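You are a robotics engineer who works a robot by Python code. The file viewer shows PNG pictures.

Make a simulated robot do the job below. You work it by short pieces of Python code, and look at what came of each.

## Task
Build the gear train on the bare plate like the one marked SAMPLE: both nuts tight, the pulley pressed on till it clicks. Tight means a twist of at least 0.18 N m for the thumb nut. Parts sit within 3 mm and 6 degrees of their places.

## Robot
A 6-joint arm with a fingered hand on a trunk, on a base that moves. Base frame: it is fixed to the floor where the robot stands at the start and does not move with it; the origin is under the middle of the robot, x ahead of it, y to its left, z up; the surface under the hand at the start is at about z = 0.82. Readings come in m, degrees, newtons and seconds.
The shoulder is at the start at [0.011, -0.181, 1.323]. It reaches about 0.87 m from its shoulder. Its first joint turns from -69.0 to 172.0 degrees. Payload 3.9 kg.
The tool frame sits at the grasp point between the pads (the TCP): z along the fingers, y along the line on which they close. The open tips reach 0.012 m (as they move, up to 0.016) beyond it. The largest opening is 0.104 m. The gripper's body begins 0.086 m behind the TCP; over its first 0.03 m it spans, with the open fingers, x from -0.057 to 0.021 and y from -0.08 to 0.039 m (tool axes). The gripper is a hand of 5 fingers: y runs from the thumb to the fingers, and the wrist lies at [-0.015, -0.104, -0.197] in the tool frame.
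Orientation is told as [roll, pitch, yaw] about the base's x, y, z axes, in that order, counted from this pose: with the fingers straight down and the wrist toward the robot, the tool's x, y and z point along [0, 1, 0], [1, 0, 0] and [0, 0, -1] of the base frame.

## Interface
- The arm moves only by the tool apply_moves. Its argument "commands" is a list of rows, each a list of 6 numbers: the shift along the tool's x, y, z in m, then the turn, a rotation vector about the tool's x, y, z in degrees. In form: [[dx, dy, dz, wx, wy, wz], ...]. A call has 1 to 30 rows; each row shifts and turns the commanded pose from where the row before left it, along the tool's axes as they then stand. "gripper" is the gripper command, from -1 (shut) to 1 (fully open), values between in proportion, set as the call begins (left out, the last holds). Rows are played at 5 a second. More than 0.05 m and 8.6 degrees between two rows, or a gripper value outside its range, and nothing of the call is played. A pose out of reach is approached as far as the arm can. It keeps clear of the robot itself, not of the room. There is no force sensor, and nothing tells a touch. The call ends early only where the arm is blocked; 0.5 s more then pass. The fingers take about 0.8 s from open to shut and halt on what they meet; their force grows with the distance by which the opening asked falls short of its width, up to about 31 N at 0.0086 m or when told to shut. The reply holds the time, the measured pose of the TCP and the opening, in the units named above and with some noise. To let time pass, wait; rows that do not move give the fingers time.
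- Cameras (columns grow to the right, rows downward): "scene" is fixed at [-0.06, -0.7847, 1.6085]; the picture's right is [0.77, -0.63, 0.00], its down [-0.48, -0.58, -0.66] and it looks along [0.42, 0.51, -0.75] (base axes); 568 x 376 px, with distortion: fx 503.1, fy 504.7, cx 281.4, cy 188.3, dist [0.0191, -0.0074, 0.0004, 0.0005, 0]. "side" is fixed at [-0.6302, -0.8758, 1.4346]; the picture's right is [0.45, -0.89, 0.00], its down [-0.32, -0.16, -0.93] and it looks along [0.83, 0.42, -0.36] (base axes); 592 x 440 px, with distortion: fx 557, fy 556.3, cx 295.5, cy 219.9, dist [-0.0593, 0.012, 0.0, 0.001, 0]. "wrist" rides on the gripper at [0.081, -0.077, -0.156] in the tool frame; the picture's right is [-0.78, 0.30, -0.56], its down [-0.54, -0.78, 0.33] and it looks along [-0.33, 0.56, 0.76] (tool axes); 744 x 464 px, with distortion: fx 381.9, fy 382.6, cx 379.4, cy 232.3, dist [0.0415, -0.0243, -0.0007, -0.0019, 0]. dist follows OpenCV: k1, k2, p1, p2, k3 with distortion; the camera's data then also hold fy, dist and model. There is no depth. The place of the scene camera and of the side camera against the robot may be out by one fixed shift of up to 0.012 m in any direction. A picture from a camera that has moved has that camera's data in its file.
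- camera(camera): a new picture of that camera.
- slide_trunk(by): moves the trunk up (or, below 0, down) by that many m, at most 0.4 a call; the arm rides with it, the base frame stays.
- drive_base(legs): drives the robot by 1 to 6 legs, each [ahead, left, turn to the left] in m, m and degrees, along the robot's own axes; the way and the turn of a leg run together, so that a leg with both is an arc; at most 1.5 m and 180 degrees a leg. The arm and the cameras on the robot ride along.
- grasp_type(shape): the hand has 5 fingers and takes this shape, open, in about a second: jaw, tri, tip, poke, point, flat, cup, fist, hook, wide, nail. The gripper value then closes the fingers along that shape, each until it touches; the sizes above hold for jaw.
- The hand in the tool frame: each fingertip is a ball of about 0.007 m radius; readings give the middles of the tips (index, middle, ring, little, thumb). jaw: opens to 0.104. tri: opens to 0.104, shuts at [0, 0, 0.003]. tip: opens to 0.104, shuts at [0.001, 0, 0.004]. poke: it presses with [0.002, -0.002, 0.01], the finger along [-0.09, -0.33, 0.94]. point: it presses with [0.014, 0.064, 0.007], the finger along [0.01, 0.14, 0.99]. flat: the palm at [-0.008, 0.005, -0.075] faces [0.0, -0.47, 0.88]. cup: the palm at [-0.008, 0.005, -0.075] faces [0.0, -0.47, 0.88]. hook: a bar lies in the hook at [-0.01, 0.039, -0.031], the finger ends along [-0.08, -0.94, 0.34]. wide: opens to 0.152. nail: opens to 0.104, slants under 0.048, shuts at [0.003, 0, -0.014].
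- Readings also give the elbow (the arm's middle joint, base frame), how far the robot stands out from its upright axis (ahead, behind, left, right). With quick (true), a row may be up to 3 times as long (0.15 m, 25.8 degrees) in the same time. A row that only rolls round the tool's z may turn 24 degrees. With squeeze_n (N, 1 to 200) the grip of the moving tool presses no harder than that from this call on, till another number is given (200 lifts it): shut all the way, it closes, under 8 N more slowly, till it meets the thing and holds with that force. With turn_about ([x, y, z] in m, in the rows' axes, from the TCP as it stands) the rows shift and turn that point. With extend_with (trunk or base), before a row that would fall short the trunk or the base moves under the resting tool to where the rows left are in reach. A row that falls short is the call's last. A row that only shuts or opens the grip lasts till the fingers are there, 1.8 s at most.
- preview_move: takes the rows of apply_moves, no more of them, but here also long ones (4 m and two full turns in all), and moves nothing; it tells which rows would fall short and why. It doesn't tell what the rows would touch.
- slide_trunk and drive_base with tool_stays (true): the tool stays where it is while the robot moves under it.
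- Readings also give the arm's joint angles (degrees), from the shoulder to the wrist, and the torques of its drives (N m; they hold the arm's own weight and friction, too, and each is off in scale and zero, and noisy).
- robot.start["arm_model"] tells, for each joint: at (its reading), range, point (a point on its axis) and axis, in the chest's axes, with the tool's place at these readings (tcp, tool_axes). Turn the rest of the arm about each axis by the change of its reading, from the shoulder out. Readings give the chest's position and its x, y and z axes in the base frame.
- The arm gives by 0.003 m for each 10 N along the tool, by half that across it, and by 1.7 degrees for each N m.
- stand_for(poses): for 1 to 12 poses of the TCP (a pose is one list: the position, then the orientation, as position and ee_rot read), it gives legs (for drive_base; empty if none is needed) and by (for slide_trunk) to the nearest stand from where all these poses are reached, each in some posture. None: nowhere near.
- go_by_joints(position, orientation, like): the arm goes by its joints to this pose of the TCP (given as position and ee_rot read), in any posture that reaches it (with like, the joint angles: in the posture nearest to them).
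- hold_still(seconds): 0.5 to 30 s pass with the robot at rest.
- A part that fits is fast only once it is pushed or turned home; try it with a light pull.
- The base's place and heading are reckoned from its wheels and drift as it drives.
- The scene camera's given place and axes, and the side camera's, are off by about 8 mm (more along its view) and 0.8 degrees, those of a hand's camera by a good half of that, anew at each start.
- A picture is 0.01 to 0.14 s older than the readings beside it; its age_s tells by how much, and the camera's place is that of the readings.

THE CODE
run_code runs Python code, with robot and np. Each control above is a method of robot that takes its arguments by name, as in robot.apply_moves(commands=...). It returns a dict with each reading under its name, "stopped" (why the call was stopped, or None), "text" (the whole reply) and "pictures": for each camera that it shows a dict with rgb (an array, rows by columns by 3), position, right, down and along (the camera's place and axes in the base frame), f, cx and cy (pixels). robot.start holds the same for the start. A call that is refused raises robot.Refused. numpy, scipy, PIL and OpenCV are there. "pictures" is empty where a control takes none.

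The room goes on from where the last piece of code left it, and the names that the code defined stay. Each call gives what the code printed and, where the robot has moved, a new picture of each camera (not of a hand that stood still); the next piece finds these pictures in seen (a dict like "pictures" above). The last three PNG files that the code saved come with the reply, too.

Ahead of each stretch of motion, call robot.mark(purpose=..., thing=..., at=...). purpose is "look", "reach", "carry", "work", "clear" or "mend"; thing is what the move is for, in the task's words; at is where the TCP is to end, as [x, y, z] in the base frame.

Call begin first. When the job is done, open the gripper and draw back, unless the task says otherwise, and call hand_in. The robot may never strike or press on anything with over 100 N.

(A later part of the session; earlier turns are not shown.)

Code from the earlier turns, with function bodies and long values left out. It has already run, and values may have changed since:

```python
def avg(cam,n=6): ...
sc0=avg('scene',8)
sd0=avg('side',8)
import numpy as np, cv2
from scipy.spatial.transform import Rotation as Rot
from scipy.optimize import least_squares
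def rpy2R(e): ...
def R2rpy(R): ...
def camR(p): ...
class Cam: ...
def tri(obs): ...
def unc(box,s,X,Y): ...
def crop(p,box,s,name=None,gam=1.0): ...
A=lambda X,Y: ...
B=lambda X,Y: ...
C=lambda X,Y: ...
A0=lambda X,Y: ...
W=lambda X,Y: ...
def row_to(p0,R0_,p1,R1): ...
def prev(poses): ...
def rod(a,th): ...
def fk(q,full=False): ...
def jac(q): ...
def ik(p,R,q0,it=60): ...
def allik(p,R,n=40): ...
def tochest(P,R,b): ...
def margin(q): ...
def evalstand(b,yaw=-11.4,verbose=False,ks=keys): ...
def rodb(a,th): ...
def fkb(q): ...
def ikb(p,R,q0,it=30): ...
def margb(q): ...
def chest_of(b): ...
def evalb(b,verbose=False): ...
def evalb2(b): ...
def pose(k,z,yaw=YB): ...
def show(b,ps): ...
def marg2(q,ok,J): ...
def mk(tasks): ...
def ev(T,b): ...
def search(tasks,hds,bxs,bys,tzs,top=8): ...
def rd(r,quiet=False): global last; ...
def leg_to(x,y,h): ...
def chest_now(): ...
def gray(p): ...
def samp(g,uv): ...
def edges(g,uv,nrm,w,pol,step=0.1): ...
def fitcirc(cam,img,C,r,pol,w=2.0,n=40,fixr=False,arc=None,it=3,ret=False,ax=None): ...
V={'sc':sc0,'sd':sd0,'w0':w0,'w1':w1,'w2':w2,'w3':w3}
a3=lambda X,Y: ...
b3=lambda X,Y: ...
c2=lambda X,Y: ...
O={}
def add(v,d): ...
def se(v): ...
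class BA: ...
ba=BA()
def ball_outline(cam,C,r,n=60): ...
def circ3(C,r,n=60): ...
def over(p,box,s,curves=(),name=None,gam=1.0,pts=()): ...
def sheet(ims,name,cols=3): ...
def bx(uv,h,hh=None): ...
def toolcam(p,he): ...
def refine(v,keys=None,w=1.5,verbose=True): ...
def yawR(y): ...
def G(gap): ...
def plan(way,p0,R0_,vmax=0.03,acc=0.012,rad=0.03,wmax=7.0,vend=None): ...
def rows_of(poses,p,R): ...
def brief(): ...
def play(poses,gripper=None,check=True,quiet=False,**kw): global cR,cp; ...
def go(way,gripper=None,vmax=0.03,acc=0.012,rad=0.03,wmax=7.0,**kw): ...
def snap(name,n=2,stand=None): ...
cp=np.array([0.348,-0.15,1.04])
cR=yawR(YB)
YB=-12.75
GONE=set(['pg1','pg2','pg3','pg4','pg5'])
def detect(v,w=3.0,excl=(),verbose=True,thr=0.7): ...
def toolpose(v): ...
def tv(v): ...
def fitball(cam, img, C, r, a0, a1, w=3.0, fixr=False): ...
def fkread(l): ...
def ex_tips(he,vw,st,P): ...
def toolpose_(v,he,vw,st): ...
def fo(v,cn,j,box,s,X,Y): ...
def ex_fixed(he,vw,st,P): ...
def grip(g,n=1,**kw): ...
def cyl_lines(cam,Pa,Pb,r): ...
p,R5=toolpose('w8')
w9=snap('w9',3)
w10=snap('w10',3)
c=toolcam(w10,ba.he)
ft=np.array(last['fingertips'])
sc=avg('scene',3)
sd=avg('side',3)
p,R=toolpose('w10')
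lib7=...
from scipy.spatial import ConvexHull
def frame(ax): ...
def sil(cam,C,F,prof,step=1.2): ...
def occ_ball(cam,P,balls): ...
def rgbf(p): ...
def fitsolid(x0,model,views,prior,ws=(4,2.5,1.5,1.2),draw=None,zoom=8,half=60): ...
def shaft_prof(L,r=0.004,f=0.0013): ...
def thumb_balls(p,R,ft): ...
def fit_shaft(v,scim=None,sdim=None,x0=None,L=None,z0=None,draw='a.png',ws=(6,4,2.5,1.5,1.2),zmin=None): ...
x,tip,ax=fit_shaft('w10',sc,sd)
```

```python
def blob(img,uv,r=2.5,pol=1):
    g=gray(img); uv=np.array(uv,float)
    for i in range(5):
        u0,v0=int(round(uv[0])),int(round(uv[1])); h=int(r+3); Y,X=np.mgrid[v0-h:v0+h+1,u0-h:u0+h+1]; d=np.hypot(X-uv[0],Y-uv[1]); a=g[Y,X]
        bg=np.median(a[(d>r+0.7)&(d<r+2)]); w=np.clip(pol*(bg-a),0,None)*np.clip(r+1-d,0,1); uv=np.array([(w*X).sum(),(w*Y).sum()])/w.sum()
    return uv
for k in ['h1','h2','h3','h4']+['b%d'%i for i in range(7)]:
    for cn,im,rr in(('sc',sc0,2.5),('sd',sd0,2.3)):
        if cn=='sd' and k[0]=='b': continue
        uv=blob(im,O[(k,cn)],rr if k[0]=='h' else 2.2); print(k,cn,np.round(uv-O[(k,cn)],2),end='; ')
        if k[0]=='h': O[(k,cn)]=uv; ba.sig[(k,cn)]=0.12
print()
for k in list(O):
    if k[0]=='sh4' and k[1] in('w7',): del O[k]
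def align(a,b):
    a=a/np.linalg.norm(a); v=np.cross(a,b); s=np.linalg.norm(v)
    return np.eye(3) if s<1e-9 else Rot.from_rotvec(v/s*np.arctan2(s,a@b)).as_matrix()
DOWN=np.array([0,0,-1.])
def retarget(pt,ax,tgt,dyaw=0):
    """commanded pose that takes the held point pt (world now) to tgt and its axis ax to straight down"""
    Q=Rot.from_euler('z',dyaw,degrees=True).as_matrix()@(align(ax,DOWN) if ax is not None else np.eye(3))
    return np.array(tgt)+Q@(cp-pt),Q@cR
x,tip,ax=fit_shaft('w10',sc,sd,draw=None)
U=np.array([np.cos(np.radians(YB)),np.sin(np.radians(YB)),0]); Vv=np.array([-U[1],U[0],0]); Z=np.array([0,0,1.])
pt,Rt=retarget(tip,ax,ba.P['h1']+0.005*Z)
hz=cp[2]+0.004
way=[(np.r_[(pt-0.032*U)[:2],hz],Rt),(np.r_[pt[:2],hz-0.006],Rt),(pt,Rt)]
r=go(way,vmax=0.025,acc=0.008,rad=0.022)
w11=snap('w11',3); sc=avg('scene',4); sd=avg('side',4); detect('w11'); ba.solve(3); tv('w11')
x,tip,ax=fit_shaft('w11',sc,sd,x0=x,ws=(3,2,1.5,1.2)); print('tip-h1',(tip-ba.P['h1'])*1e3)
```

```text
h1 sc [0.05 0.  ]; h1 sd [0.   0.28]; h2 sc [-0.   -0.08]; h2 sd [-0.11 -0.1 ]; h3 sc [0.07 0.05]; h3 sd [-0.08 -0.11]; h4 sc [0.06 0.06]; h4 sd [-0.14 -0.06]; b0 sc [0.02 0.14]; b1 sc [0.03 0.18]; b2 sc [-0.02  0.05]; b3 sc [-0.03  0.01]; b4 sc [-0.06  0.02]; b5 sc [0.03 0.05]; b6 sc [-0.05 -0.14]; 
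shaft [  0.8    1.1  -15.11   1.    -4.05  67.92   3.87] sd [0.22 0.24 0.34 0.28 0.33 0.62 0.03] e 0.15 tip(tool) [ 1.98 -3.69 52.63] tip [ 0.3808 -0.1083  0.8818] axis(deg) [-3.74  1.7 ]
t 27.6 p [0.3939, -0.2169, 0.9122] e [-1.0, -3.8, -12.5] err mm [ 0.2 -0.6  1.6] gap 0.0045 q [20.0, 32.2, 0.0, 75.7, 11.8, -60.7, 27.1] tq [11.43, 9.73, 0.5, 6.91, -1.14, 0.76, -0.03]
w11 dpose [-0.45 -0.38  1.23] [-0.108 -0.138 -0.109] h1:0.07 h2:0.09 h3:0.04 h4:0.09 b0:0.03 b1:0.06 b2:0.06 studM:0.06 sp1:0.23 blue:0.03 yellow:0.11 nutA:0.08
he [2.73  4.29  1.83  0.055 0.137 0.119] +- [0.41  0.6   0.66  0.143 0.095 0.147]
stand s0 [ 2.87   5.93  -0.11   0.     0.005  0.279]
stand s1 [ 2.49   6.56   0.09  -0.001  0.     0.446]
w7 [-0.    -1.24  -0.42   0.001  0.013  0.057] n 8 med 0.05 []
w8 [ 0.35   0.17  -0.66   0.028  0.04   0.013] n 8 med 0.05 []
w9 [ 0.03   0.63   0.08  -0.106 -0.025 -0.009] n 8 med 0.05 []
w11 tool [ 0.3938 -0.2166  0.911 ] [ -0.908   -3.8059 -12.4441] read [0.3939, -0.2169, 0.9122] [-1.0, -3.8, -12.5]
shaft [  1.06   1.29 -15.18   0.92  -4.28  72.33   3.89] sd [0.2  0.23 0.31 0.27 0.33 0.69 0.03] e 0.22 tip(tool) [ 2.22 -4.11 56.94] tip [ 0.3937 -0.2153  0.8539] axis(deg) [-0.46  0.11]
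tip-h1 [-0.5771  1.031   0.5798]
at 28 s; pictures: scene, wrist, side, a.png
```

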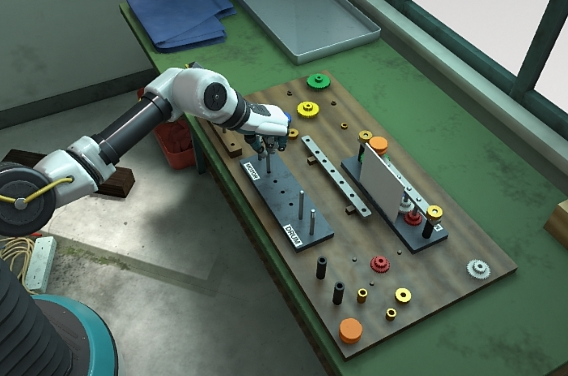

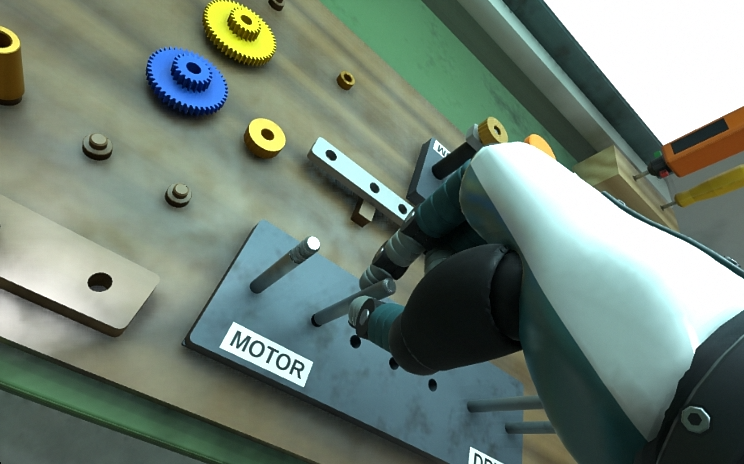

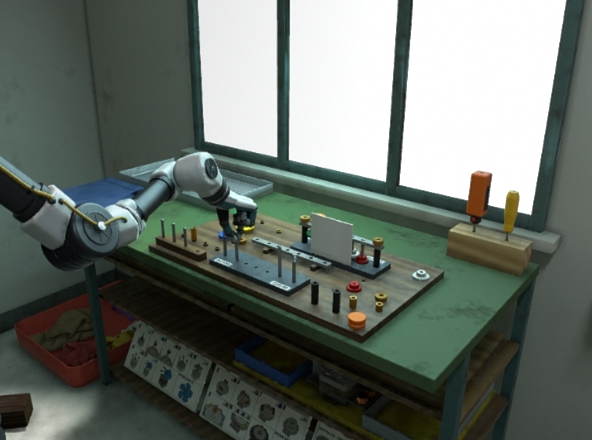

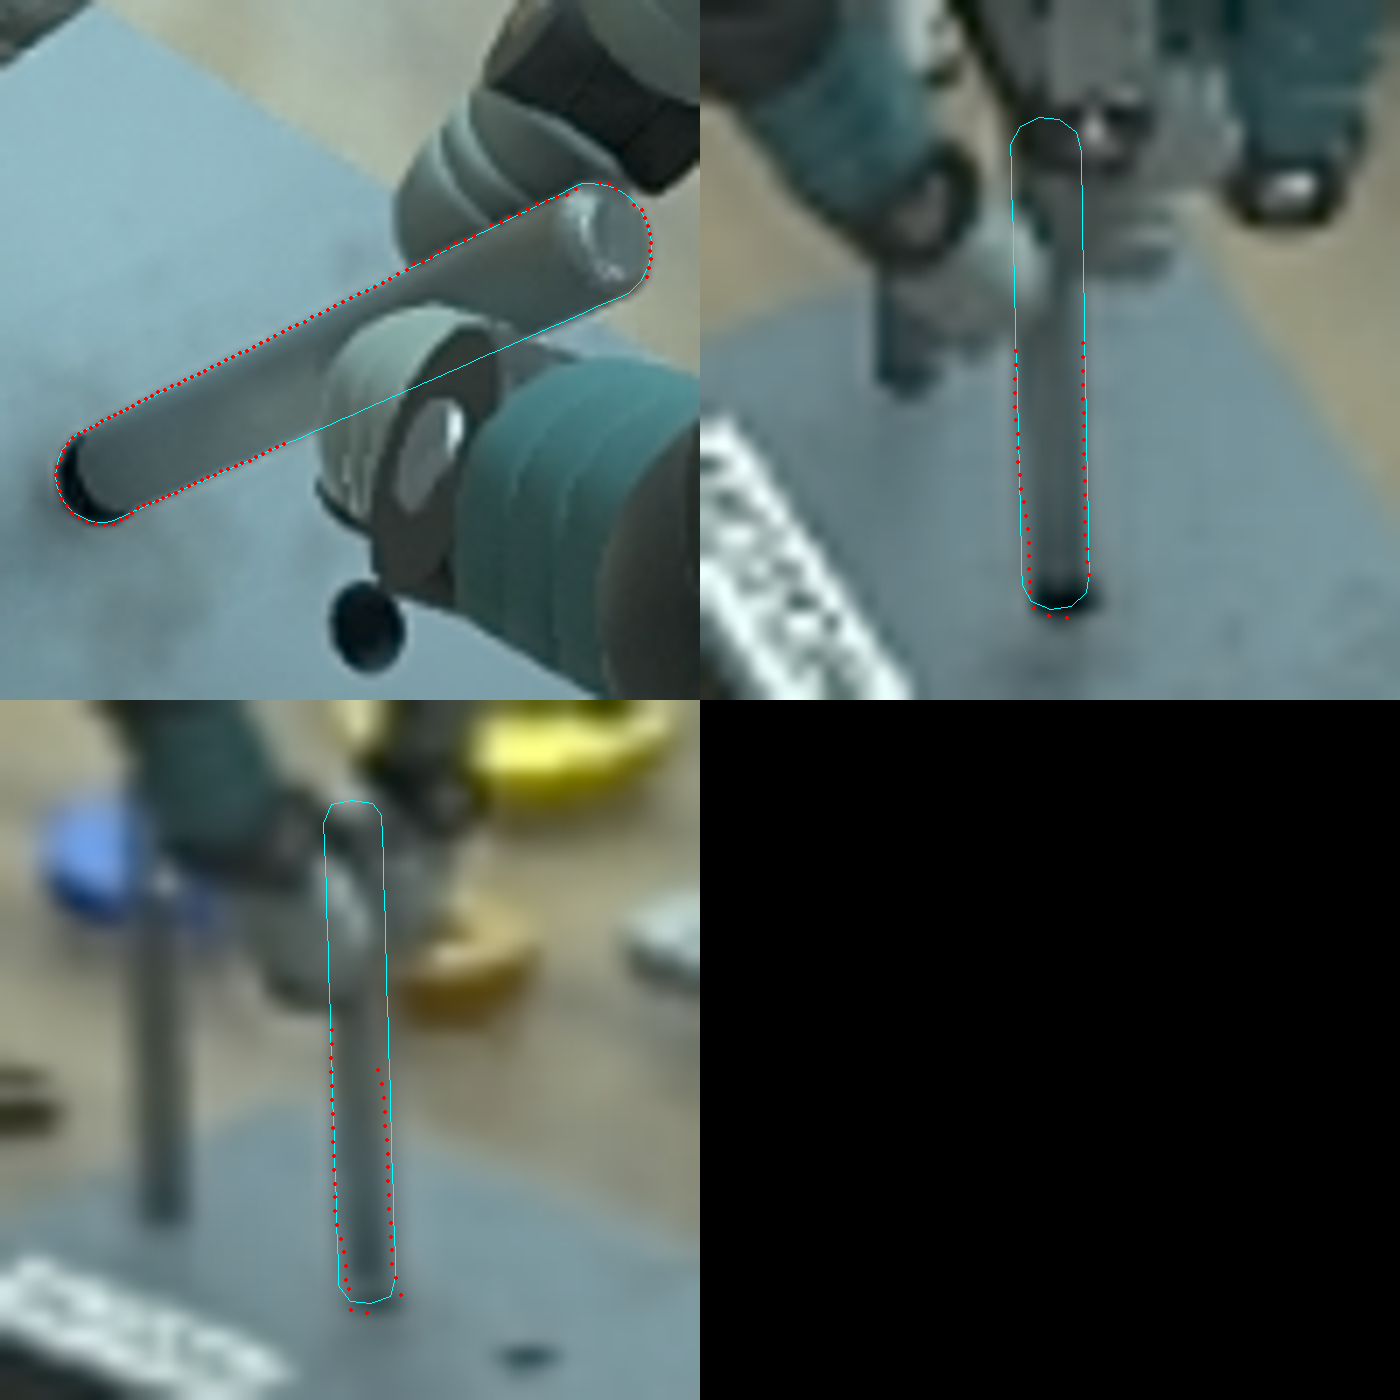

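```python
def cam_in_tool(cam,p,R): return Cam(cam.p,R.T@cam.R,R.T@(cam.t-p))
FX={}  # fixed pictures that belong to a wrist view
FX['w11']=(sc,sd)
def fit_shaft2(wv,fv,x0,L=None,draw='a.png',ws=(3,2,1.5,1.2),zcut=None,z0=None):
    def model(x): return x[:3]*1e-3,frame(np.array([np.tan(np.radians(x[3])),np.tan(np.radians(x[4])),1])),shaft_prof(x[5]*1e-3,x[6]*1e-3)
    views=[]
    for v,zc in wv:
        cw=toolcam(V[v],ba.he); tb=thumb_balls(np.zeros(3),np.eye(3),V[v]['rd']['fingertips'])
        views.append((cw,V[v],lambda Lq,P,cw=cw,tb=tb,zc=zc:~occ_ball(cw,P,tb)&(P[:,2]<zc),0.4,1))
    for v,zc in fv:
        p,R=toolpose(v)
        for im,cn in zip(FX[v],('sc','sd')):
            if im is not None: views.append((cam_in_tool(ba.cam(cn),p,R),im,lambda Lq,P,zc=zc:(P[:,2]>0.016)&(P[:,2]<zc),0.8,0.4))
    x0=np.array(x0,float)
    pr=lambda x:np.array([(x[2]-(z0 if z0 is not None else x0[2]))/0.3,(x[5]-(L or 68))/(0.05 if L else 3),(x[6]-4)/0.1])
    x,sd_,e=fitsolid(x0,model,views,pr,ws=ws,draw=draw,zoom=7,half=50)
    C,F,_=model(x); tip=C+F[:,2]*x[5]*1e-3
    print('shaft',np.round(x,2),'sd',np.round(sd_,2),'e %.2f'%e,'tip(tool)',np.round(tip*1e3,2))
    return x,tip,F[:,2]
def where(v,pt,ax,tgt):
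    p,R=toolpose(v); P=p+R@pt; a=R@ax; print(v,'point-target mm',np.round((P-tgt)*1e3,2),'axis deg',np.round(np.degrees(a[:2]),2)); return P,a
x,tipT,axT=fit_shaft2([('w10',1)],[('w11',0.046)],[0.8,1.1,-15.1,1,-4.05,67.9,3.87])
P,a=where('w11',tipT,axT,ba.P['h1'])
print(ba.P['sh1'],ba.P['h1'],ba.P['Ss1'],ba.P['bdNL'],ba.P['studM'])
```

```text
shaft [  0.67   1.11 -15.16   1.27  -4.33  67.22   3.86] sd [0.2  0.23 0.31 0.33 0.39 0.77 0.03] e 0.17 tip(tool) [ 2.16 -3.97 51.85]
w11 point-target mm [-0.77  1.09  5.66] axis deg [-0.44  0.47]
[0.4112 0.0192 0.9093] [ 0.3943 -0.2163  0.8533] [ 0.5243 -0.4838  0.9109] [0.389  0.0539 0.8377] [ 0.4037 -0.1767  0.9201]
at 28 s; pictures: a.png
```

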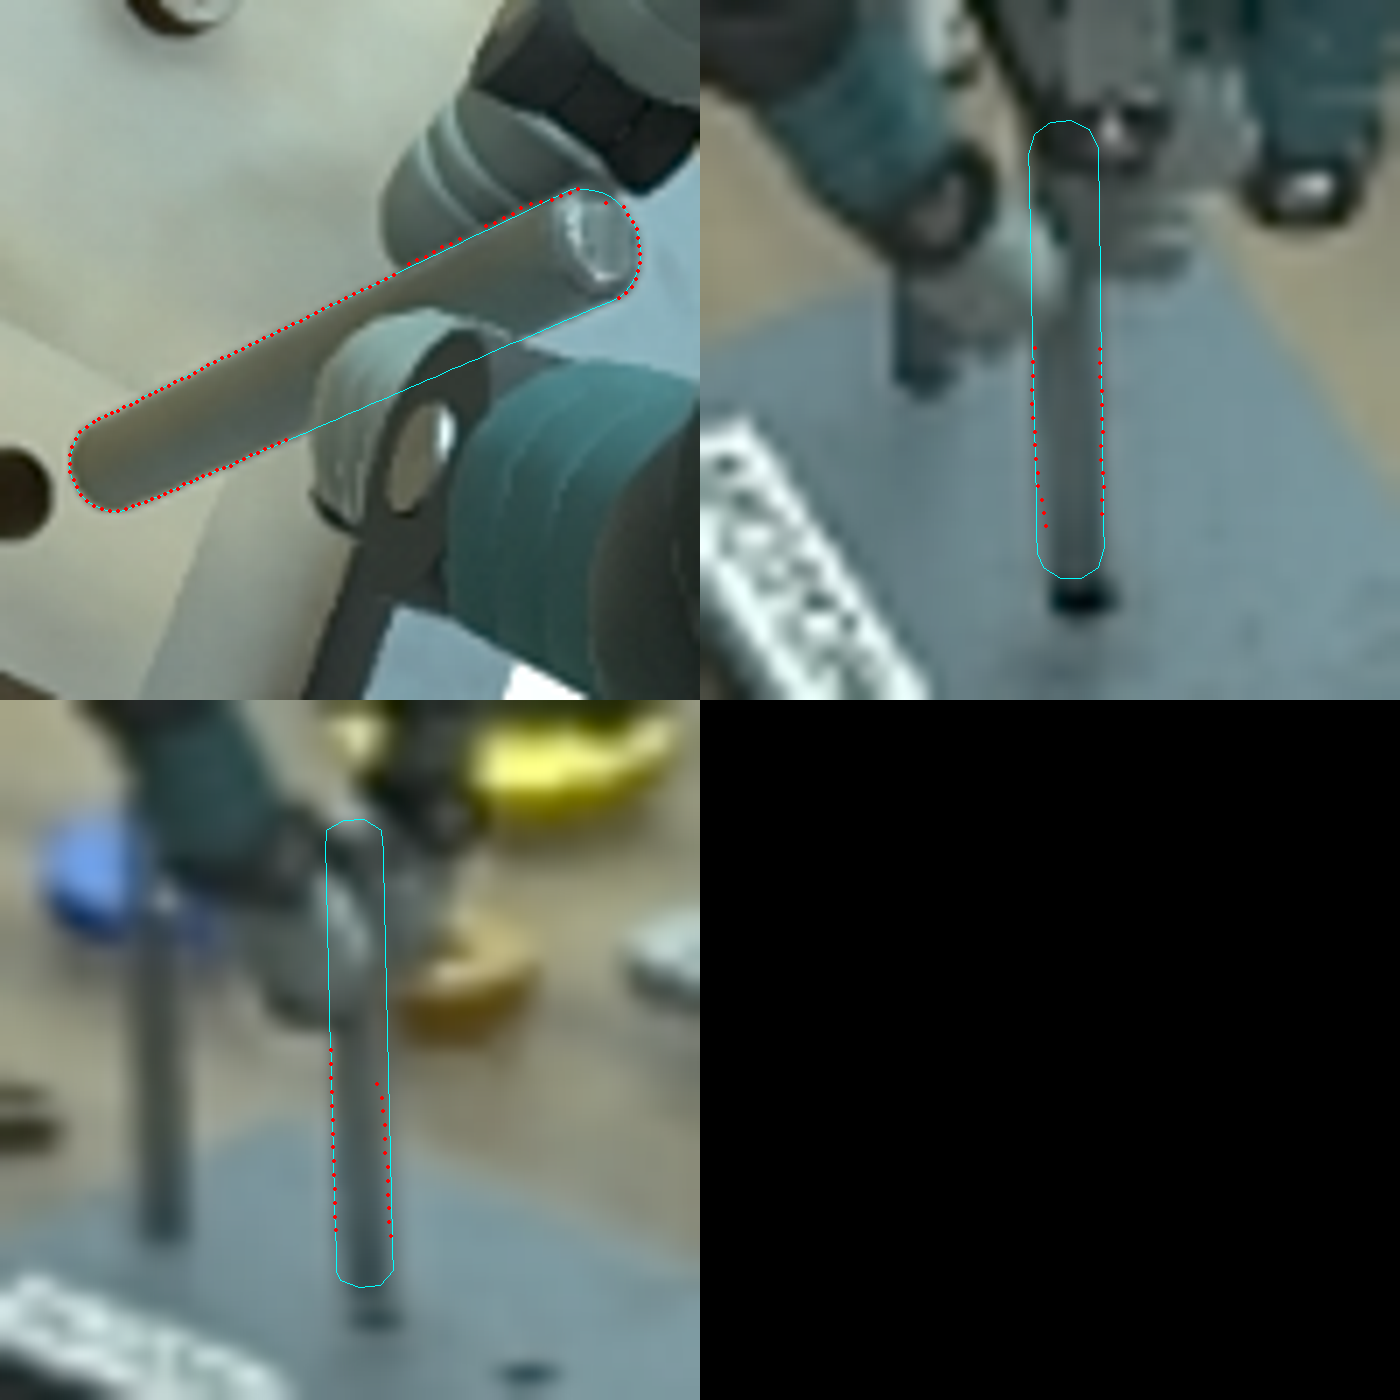

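```python
x,tipT,axT=fit_shaft2([('w10',1)],[('w11',0.046)],x,L=69,draw=None)
P,a=where('w11',tipT,axT,ba.P['h1'])
p1,R1=retarget(P,a,ba.P['h1']+0.0025*Z)
r=play([(p1,R1),(p1-0.002*Z,R1),(p1-0.004*Z,R1),(p1-0.006*Z,R1),(p1-0.008*Z,R1)],check=False); print(last['fingertips'])
def shot(name,n=2,fixed=True,excl=(),verbose=True):
    p=snap(name,n)
    if fixed: FX[name]=(avg('scene',3),avg('side',3))
    detect(name,excl=excl,verbose=verbose); tv(name); return p
GONE.add('h1')
shot('w12')
x2,t2,a2=fit_shaft2([('w12',0.04)],[('w12',0.04)],x,L=69)
P,a=where('w12',t2,a2,ba.P['h1'])
```

```text
shaft [  1.16   0.58 -15.94   0.51  -3.44  69.     3.87] sd [0.25 0.27 0.43 0.13 0.16 0.05 0.03] e 0.18 tip(tool) [ 1.76 -3.57 52.93]
w11 point-target mm [-0.39  0.59  4.62] axis deg [ 0.27 -0.47]
t 28.9 p [0.3942, -0.2163, 0.902] e [-0.4, -3.5, -12.5] err mm [-0.1  1.   1.6] gap 0.0045 q [20.1, 32.0, 0.0, 73.8, 12.5, -58.9, 26.7] tq [12.02, 9.17, 0.17, 6.84, -1.21, 0.74, 0.0]
[[0.0009, 0.0082, 0.0038], [-0.0089, -0.0015, -0.0589], [-0.0248, -0.0043, -0.0644], [-0.0371, -0.0062, -0.0706], [0.0016, -0.0091, 0.002]]
w12 dpose [-0.92 -0.18  0.67] [-0.049  0.001 -0.024] h2:0.15 h4:0.01 b0:0.03 b1:0.01 b2:0.06 studM:0.05 sp1:0.08 blue:0.13 nutA:0.01
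w12 tool [ 0.3943 -0.2174  0.9005] [ -0.248   -3.5169 -12.493 ] read [0.3942, -0.2163, 0.902] [-0.4, -3.5, -12.5]
shaft [  1.68   0.61 -16.    -0.06  -3.34  69.     3.92] sd [0.2  0.25 0.32 0.38 0.47 0.05 0.04] e 0.25 tip(tool) [ 1.61 -3.4  52.88]
w12 point-target mm [ 0.16  0.3  -5.75] axis deg [ 0.11 -0.34]
at 29 s; pictures: scene, wrist, side, a.png
```

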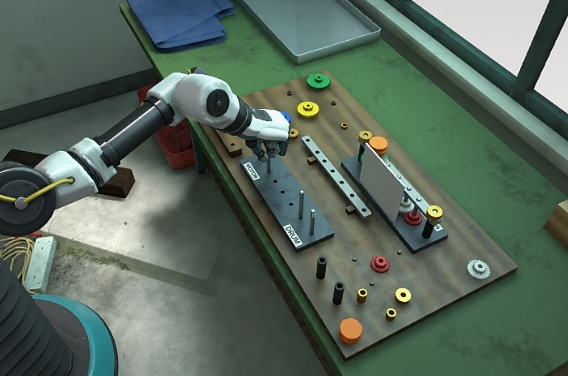

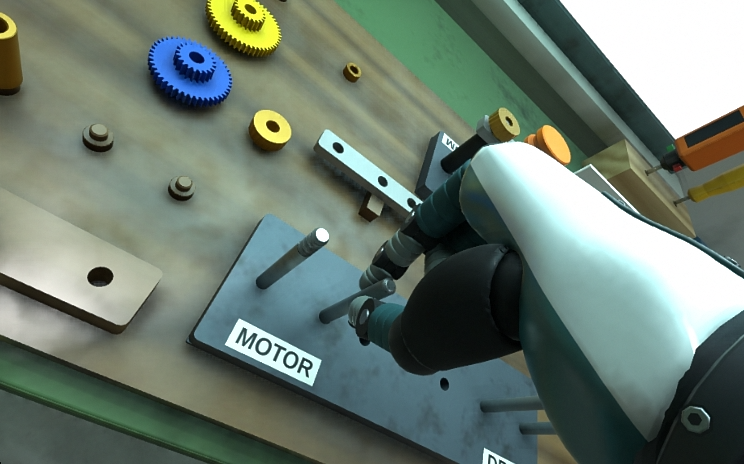

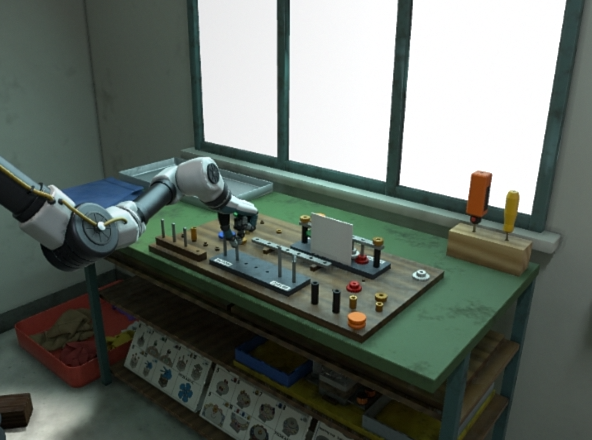

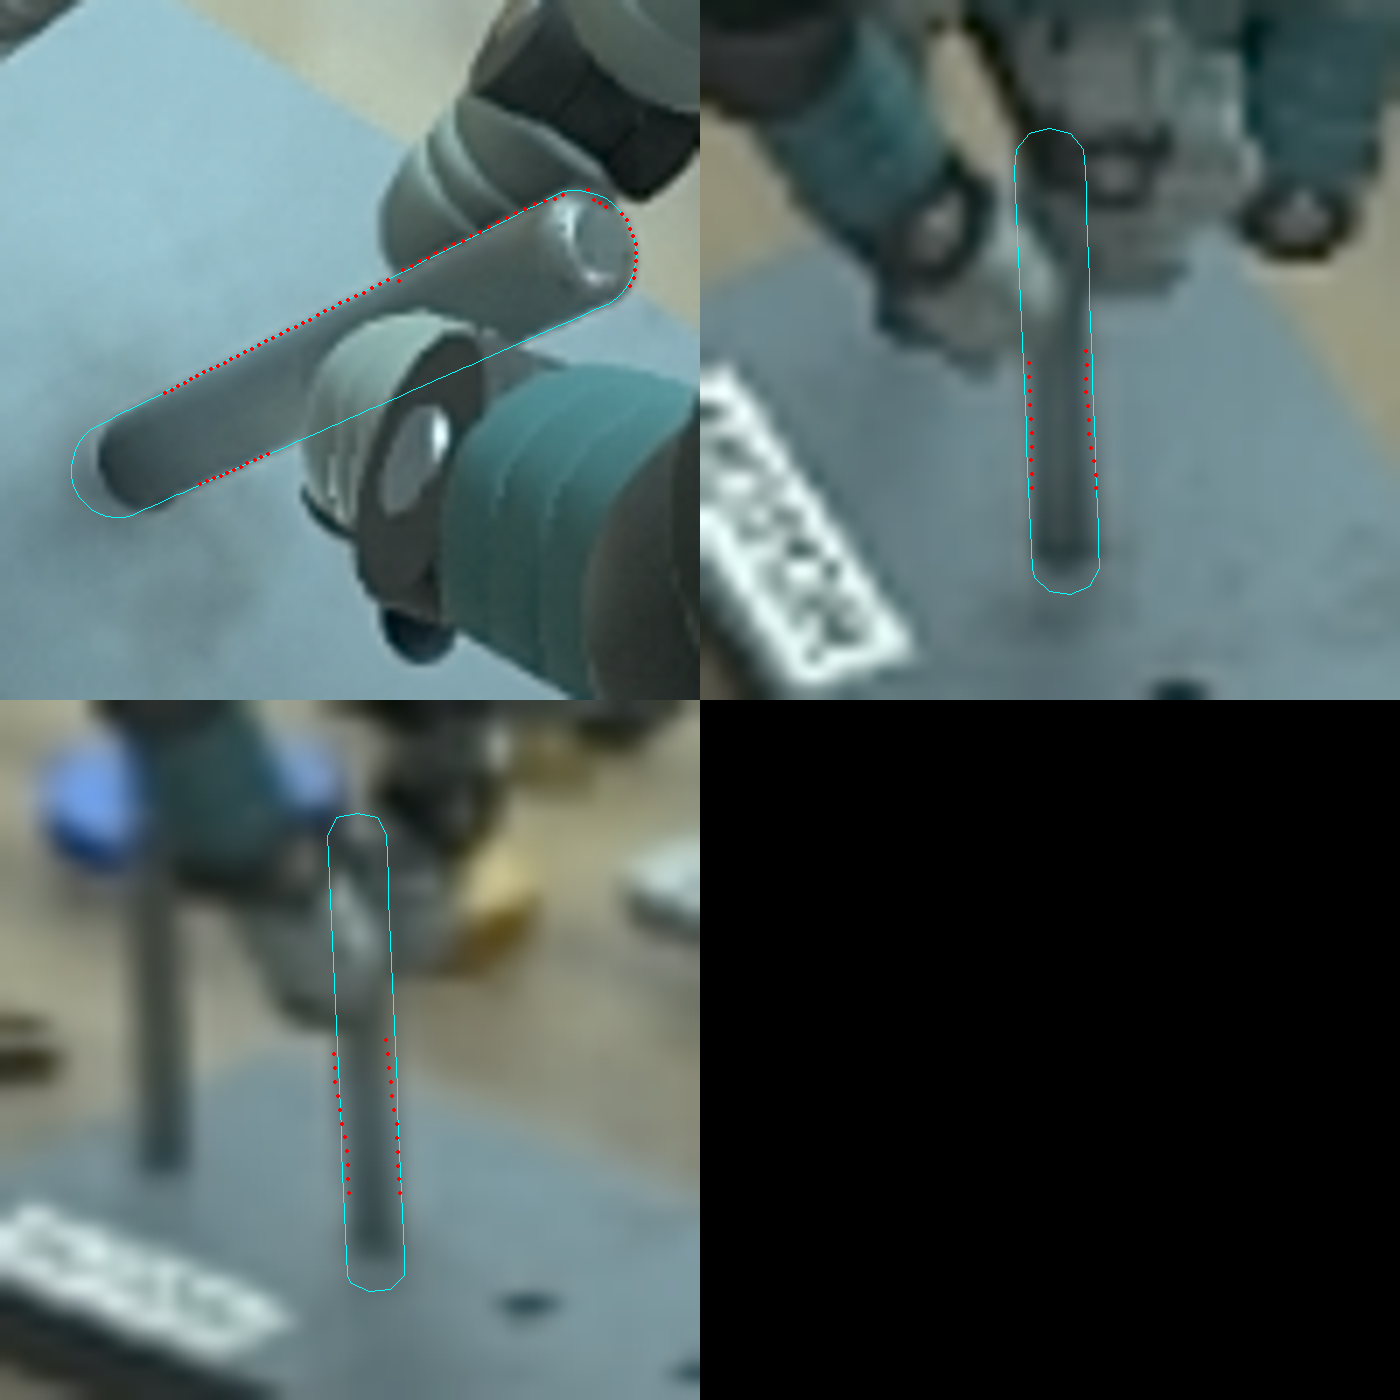

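```python
robot.mark(purpose='work',thing='shaft',at=list(map(float,cp-0.008*Z)))
r=play([(cp-d*Z,cR) for d in(0.002,0.004,0.006,0.008)],check=False); print(last['fingertips'])
shot('w13',fixed=False); print('cmd z',cp[2])
x3,t3,a3_=fit_shaft2([('w13',0.033)],[],x2,L=69)
p,R=toolpose('w13'); cam=ba.cam('w13'); uv=toolcam(V['w13'],ba.he).proj(x3[:3]*1e-3)
def onaxis(cam,uv,xy):
    d=cam.ray(uv); t=((np.array(xy)-cam.t[:2])@d[:2])/(d[:2]@d[:2]); return cam.t+t*d
print('top by ray on the hole axis',onaxis(cam,uv,ba.P['h1'][:2]))
```

```text
t 30.0 p [0.3956, -0.2166, 0.8967] e [-0.3, -3.6, -12.5] err mm [1.3 0.7 4.3] gap 0.0045 q [20.1, 31.6, 0.0, 72.8, 12.1, -57.8, 26.6] tq [9.01, 8.41, 0.51, 5.84, -0.51, 0.35, -0.11]
[[0.0009, 0.0082, 0.0038], [-0.0089, -0.0015, -0.0589], [-0.0248, -0.0043, -0.0644], [-0.0371, -0.0062, -0.0706], [0.0016, -0.0091, 0.002]]
w13 dpose [-1.66 -0.19  0.28] [ 0.039  0.046 -0.04 ] h4:0.11 b0:0.02 b1:0.03 b2:0.21 studM:0.06 sp1:0.08 blue:0.10 nutA:0.03
w13 tool [ 0.3943 -0.2173  0.8959] [ -0.2472  -3.7119 -12.4947] read [0.3956, -0.2166, 0.8967] [-0.3, -3.6, -12.5]
cmd z 0.8924293221261901
shaft [  1.44   0.95 -16.01  -1.64  -1.96  69.     4.02] sd [ 0.51  0.72  0.3   9.03 11.53  0.05  0.09] e 0.22 tip(tool) [-0.53 -1.41 52.92]
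top by ray on the hole axis [ 0.3947 -0.216   0.9117]
at 30 s; pictures: scene, wrist, side, a.png
```

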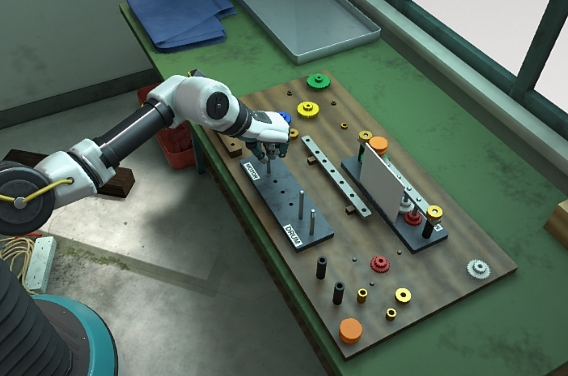

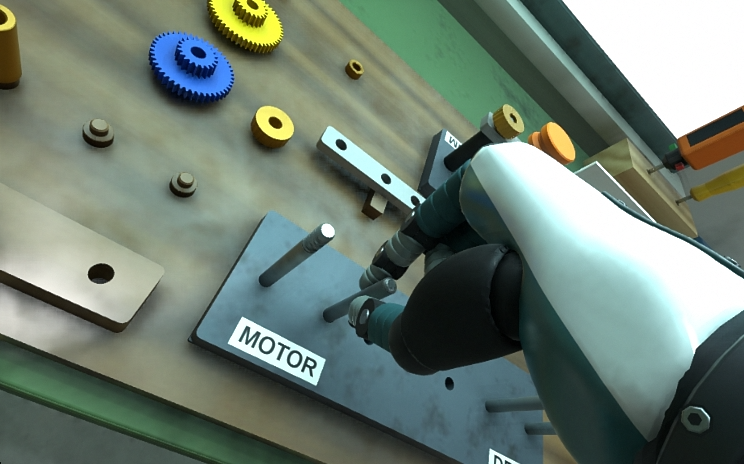

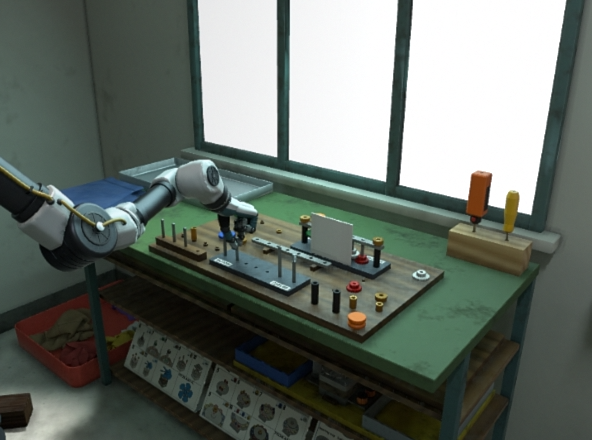

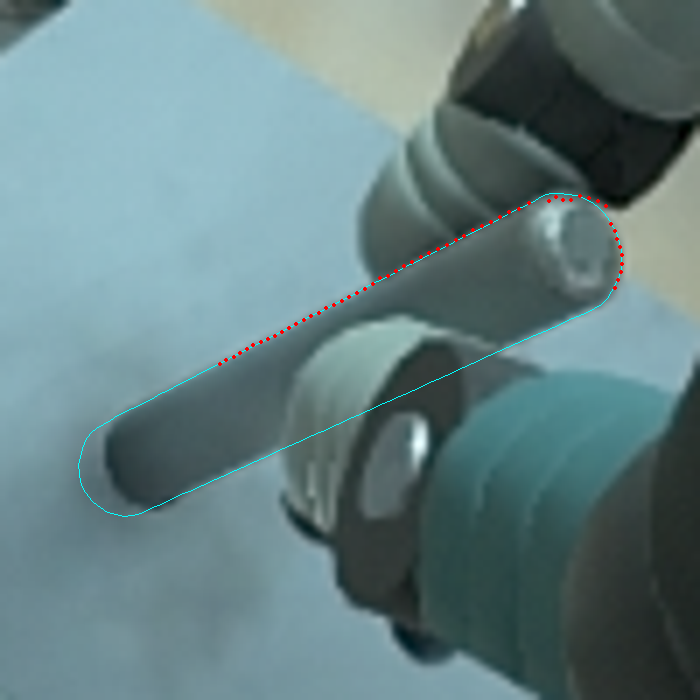

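```python
RS=rpy2R([0,0,0]); RS=yawR(YB)@Rot.from_euler('x',0,degrees=True).as_matrix()
def tiltR(yaw,tx=0,ty=0):
    """tool frame in which the vertical (down) points along (tan tx, tan ty, 1)"""
    a=np.array([np.tan(np.radians(tx)),np.tan(np.radians(ty)),1.]); return yawR(yaw)@align(a,np.array([0,0,1.]))
RS=tiltR(YB,0,-3.8); print(R2rpy(RS))
PIN=np.array([0.0004,-0.0005,0.003])
def release(gap,rows=2,back=0.0):
    return play([(cp+back*Z*(i+1)/rows,cR) for i in range(rows)],gripper=G(gap),check=False,quiet=True)
robot.mark(purpose='clear',thing='shaft',at=list(map(float,cp+0.04*Z)))
release(0.022,2,0.003)
def pick_shaft_approach(k):
    tg=ba.P[k]-0.0185*Z-RS@PIN+np.array([0,0.0007,0])
    robot.mark(purpose='reach',thing='shaft',at=list(map(float,tg)))
    return go([(np.r_[cp[:2],0.945],cR),(np.r_[tg[:2],0.945],RS),(tg,RS)],vmax=0.035,acc=0.012,rad=0.02)
r=pick_shaft_approach('sh3')
shot('w14',fixed=False)
p,R=toolpose('w14'); print('pinch pt err (tool mm)',(R.T@(ba.P['sh3']-0.0185*Z-p)-PIN)*1e3, last['fingertips'])
crop(V['w14'],(290,215,440,385),6,'a.png',gam=0.7)
```

```text
[  0.    -3.8  -12.75]
t 33.4 p [0.3923, -0.0665, 0.8958] e [0.1, -3.7, -12.6] err mm [-0.1  0.   2. ] gap 0.0243 q [24.4, 12.5, 0.0, 75.7, -8.5, -64.4, 31.2] tq [13.2, 5.02, 0.47, 7.22, -1.09, 0.63, 0.03]
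w14 dpose [ 0.2  -0.06  0.54] [-0.141  0.094 -0.089] h2:0.09 sh1:0.10 sh2:0.02 sp1:0.07 sp4:0.12 blue:0.09 yellow:0.06
w14 tool [ 0.3919 -0.0677  0.895 ] [  0.1192  -3.6082 -12.617 ] read [0.3923, -0.0665, 0.8958] [0.1, -3.7, -12.6]
pinch pt err (tool mm) [0.5305 0.3156 1.1998] [[0.0003, 0.0183, 0.0039], [-0.0088, -0.0037, -0.0465], [-0.0238, -0.0069, -0.0548], [-0.0359, -0.0087, -0.0619], [0.0002, -0.0191, 0.0029]]
at 33 s; pictures: scene, wrist, side, a.png
```

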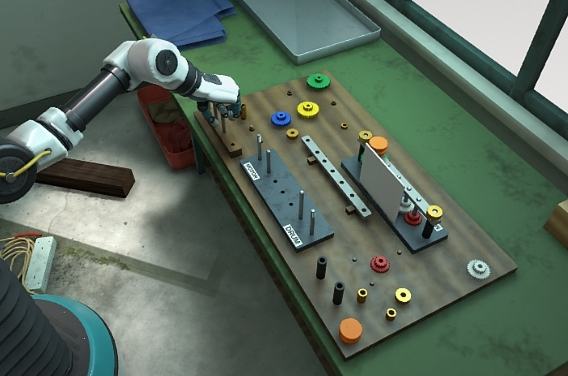

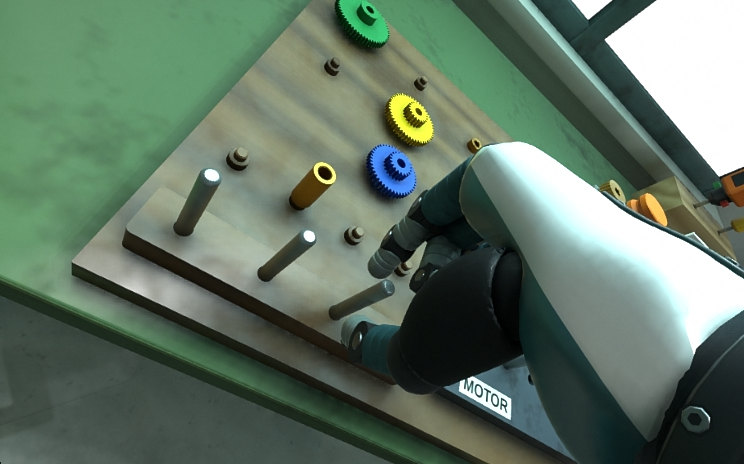

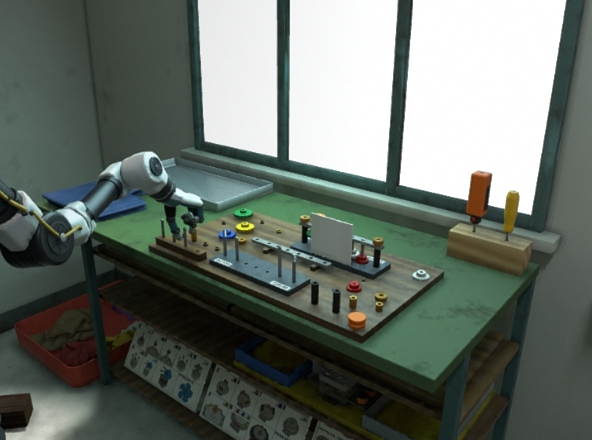

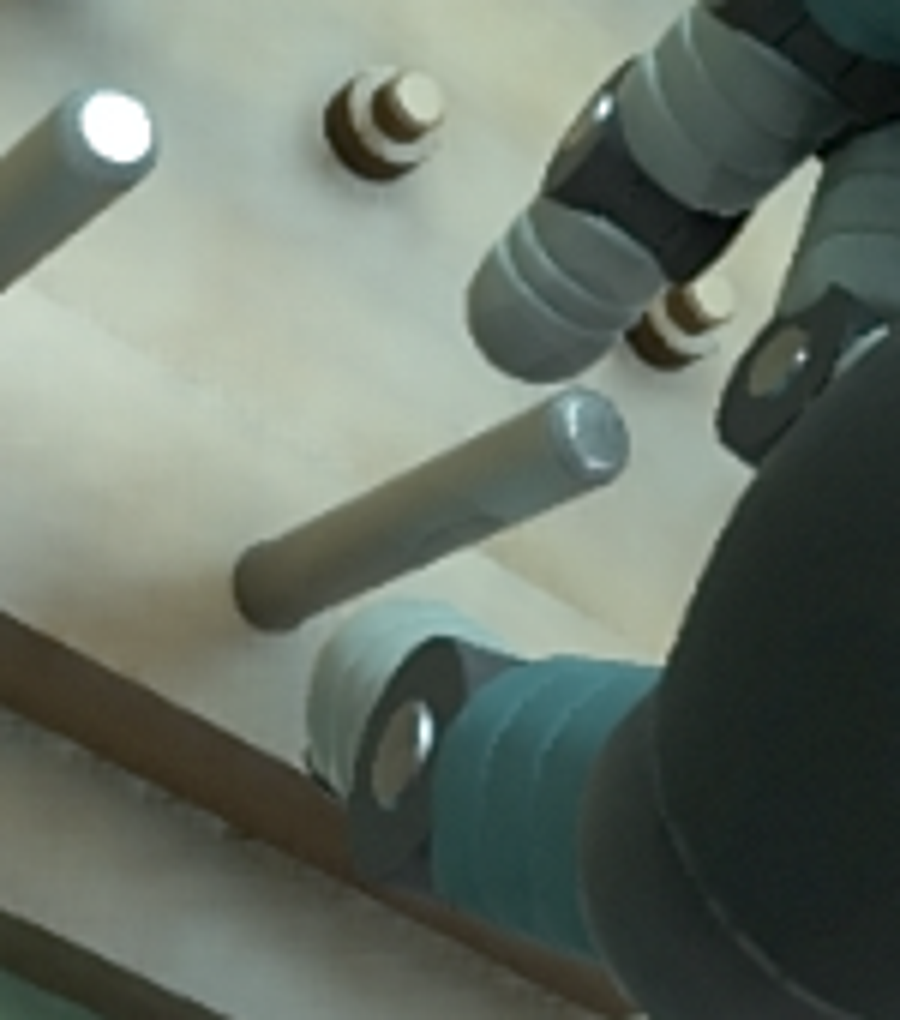

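```python
def pick_and_carry_shaft(k,h,v):
    p,R=toolpose(v); e=R.T@(ba.P[k]-0.0185*Z-p)-PIN; e[2]=0
    r=play([(cp+cR@e,cR)],gripper=-1,squeeze_n=15,check=False,quiet=True)
    if last['finger_gap']>0.008: r=grip(-1)
    print('gap',last['finger_gap'],last['fingertips'][0],last['fingertips'][4]); GONE.add(k)
    ztop=(R.T@(ba.P[k]-p))[2]*1e3
    assert 0.002<last['finger_gap']<0.008
    tip=ba.P[k]-0.069*Z
    pt,Rt=retarget(tip,None,ba.P[h]+0.017*Z)
    robot.mark(purpose='carry',thing='shaft',at=list(map(float,pt-0.027*Z)))
    hz=cp[2]+0.043
    way=[(np.r_[cp[:2],hz+0.004],cR)]
    uu=(cp-pt)@U; vv=(cp-pt)@Vv
    if k!='sh4': way+=[(np.r_[(cp-0.016*U-0.03*Vv)[:2],hz+0.004],cR)]
    way+=[(np.r_[(pt-0.04*U)[:2],hz],Rt),(pt,Rt)]
    return way,ztop
way,ztop=pick_and_carry_shaft('sh3','h2','w14')
r=go(way,vmax=0.03,acc=0.008,rad=0.018)
shot('w15'); ba.solve(2)
x,tipT,axT=fit_shaft2([('w15',1)],[('w15',0.046)],[0.5,0.7,ztop,0,-3.8,69,3.9],ws=(5,3,2,1.5,1.2),z0=ztop)
P,a=where('w15',tipT,axT,ba.P['h2'])
x,tipT,axT=fit_shaft2([('w15',1)],[('w15',0.046)],x,L=69,draw=None,z0=ztop)
P,a=where('w15',tipT,axT,ba.P['h2'])
```

```text
gap 0.0038 [0.0005, 0.0062, 0.0037] [-0.0002, -0.0101, 0.0015]
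t 38.0 p [0.3896, -0.2441, 0.9241] e [0.2, -3.7, -12.6] err mm [ 0.9 -0.4  0.2] gap 0.0034 q [17.8, 37.5, 0.0, 77.5, 18.2, -60.4, 27.4] tq [10.69, 11.55, 0.2, 6.65, -1.07, 0.63, 0.06]
w15 dpose [-0.57 -0.23 -0.03] [ 0.095 -0.018  0.033] h2:0.14 h3:0.07 h4:0.10 b0:0.02 b1:0.06 b3:0.12 studM:0.11 sp1:0.04 blue:0.07 nutA:0.12
w15 tool [ 0.3888 -0.2445  0.9238] [  0.3276  -3.6669 -12.5591] read [0.3896, -0.2441, 0.9241] [0.2, -3.7, -12.6]
he [ 3.03   4.92   1.8    0.208  0.06  -0.08 ] +- [0.37  0.47  0.6   0.112 0.083 0.109]
stand s0 [ 4.63   6.49  -0.09  -0.001  0.005  0.271]
stand s1 [ 3.88   6.71   0.1   -0.001  0.     0.438]
w8 [ 0.4    0.2   -0.75   0.042  0.039  0.03 ] n 8 med 0.05 []
w9 [ 0.08   0.67  -0.02  -0.093 -0.027  0.007] n 8 med 0.06 []
shaft [  0.04   0.82 -14.33   0.64  -6.19  67.65   3.89] sd [0.21 0.23 0.31 0.34 0.41 0.79 0.03] e 0.12 tip(tool) [ 0.78 -6.47 52.92]
w15 point-target mm [-2.02  1.99 17.42] axis deg [-2.24  1.43]
shaft [  0.36   0.48 -14.83   0.08  -5.52  69.     3.89] sd [0.24 0.27 0.41 0.15 0.19 0.05 0.03] e 0.13 tip(tool) [ 0.46 -6.16 53.85]
w15 point-target mm [-1.73  1.6  16.51] axis deg [-1.71  0.76]
at 38 s; pictures: scene, wrist, side, a.png
```

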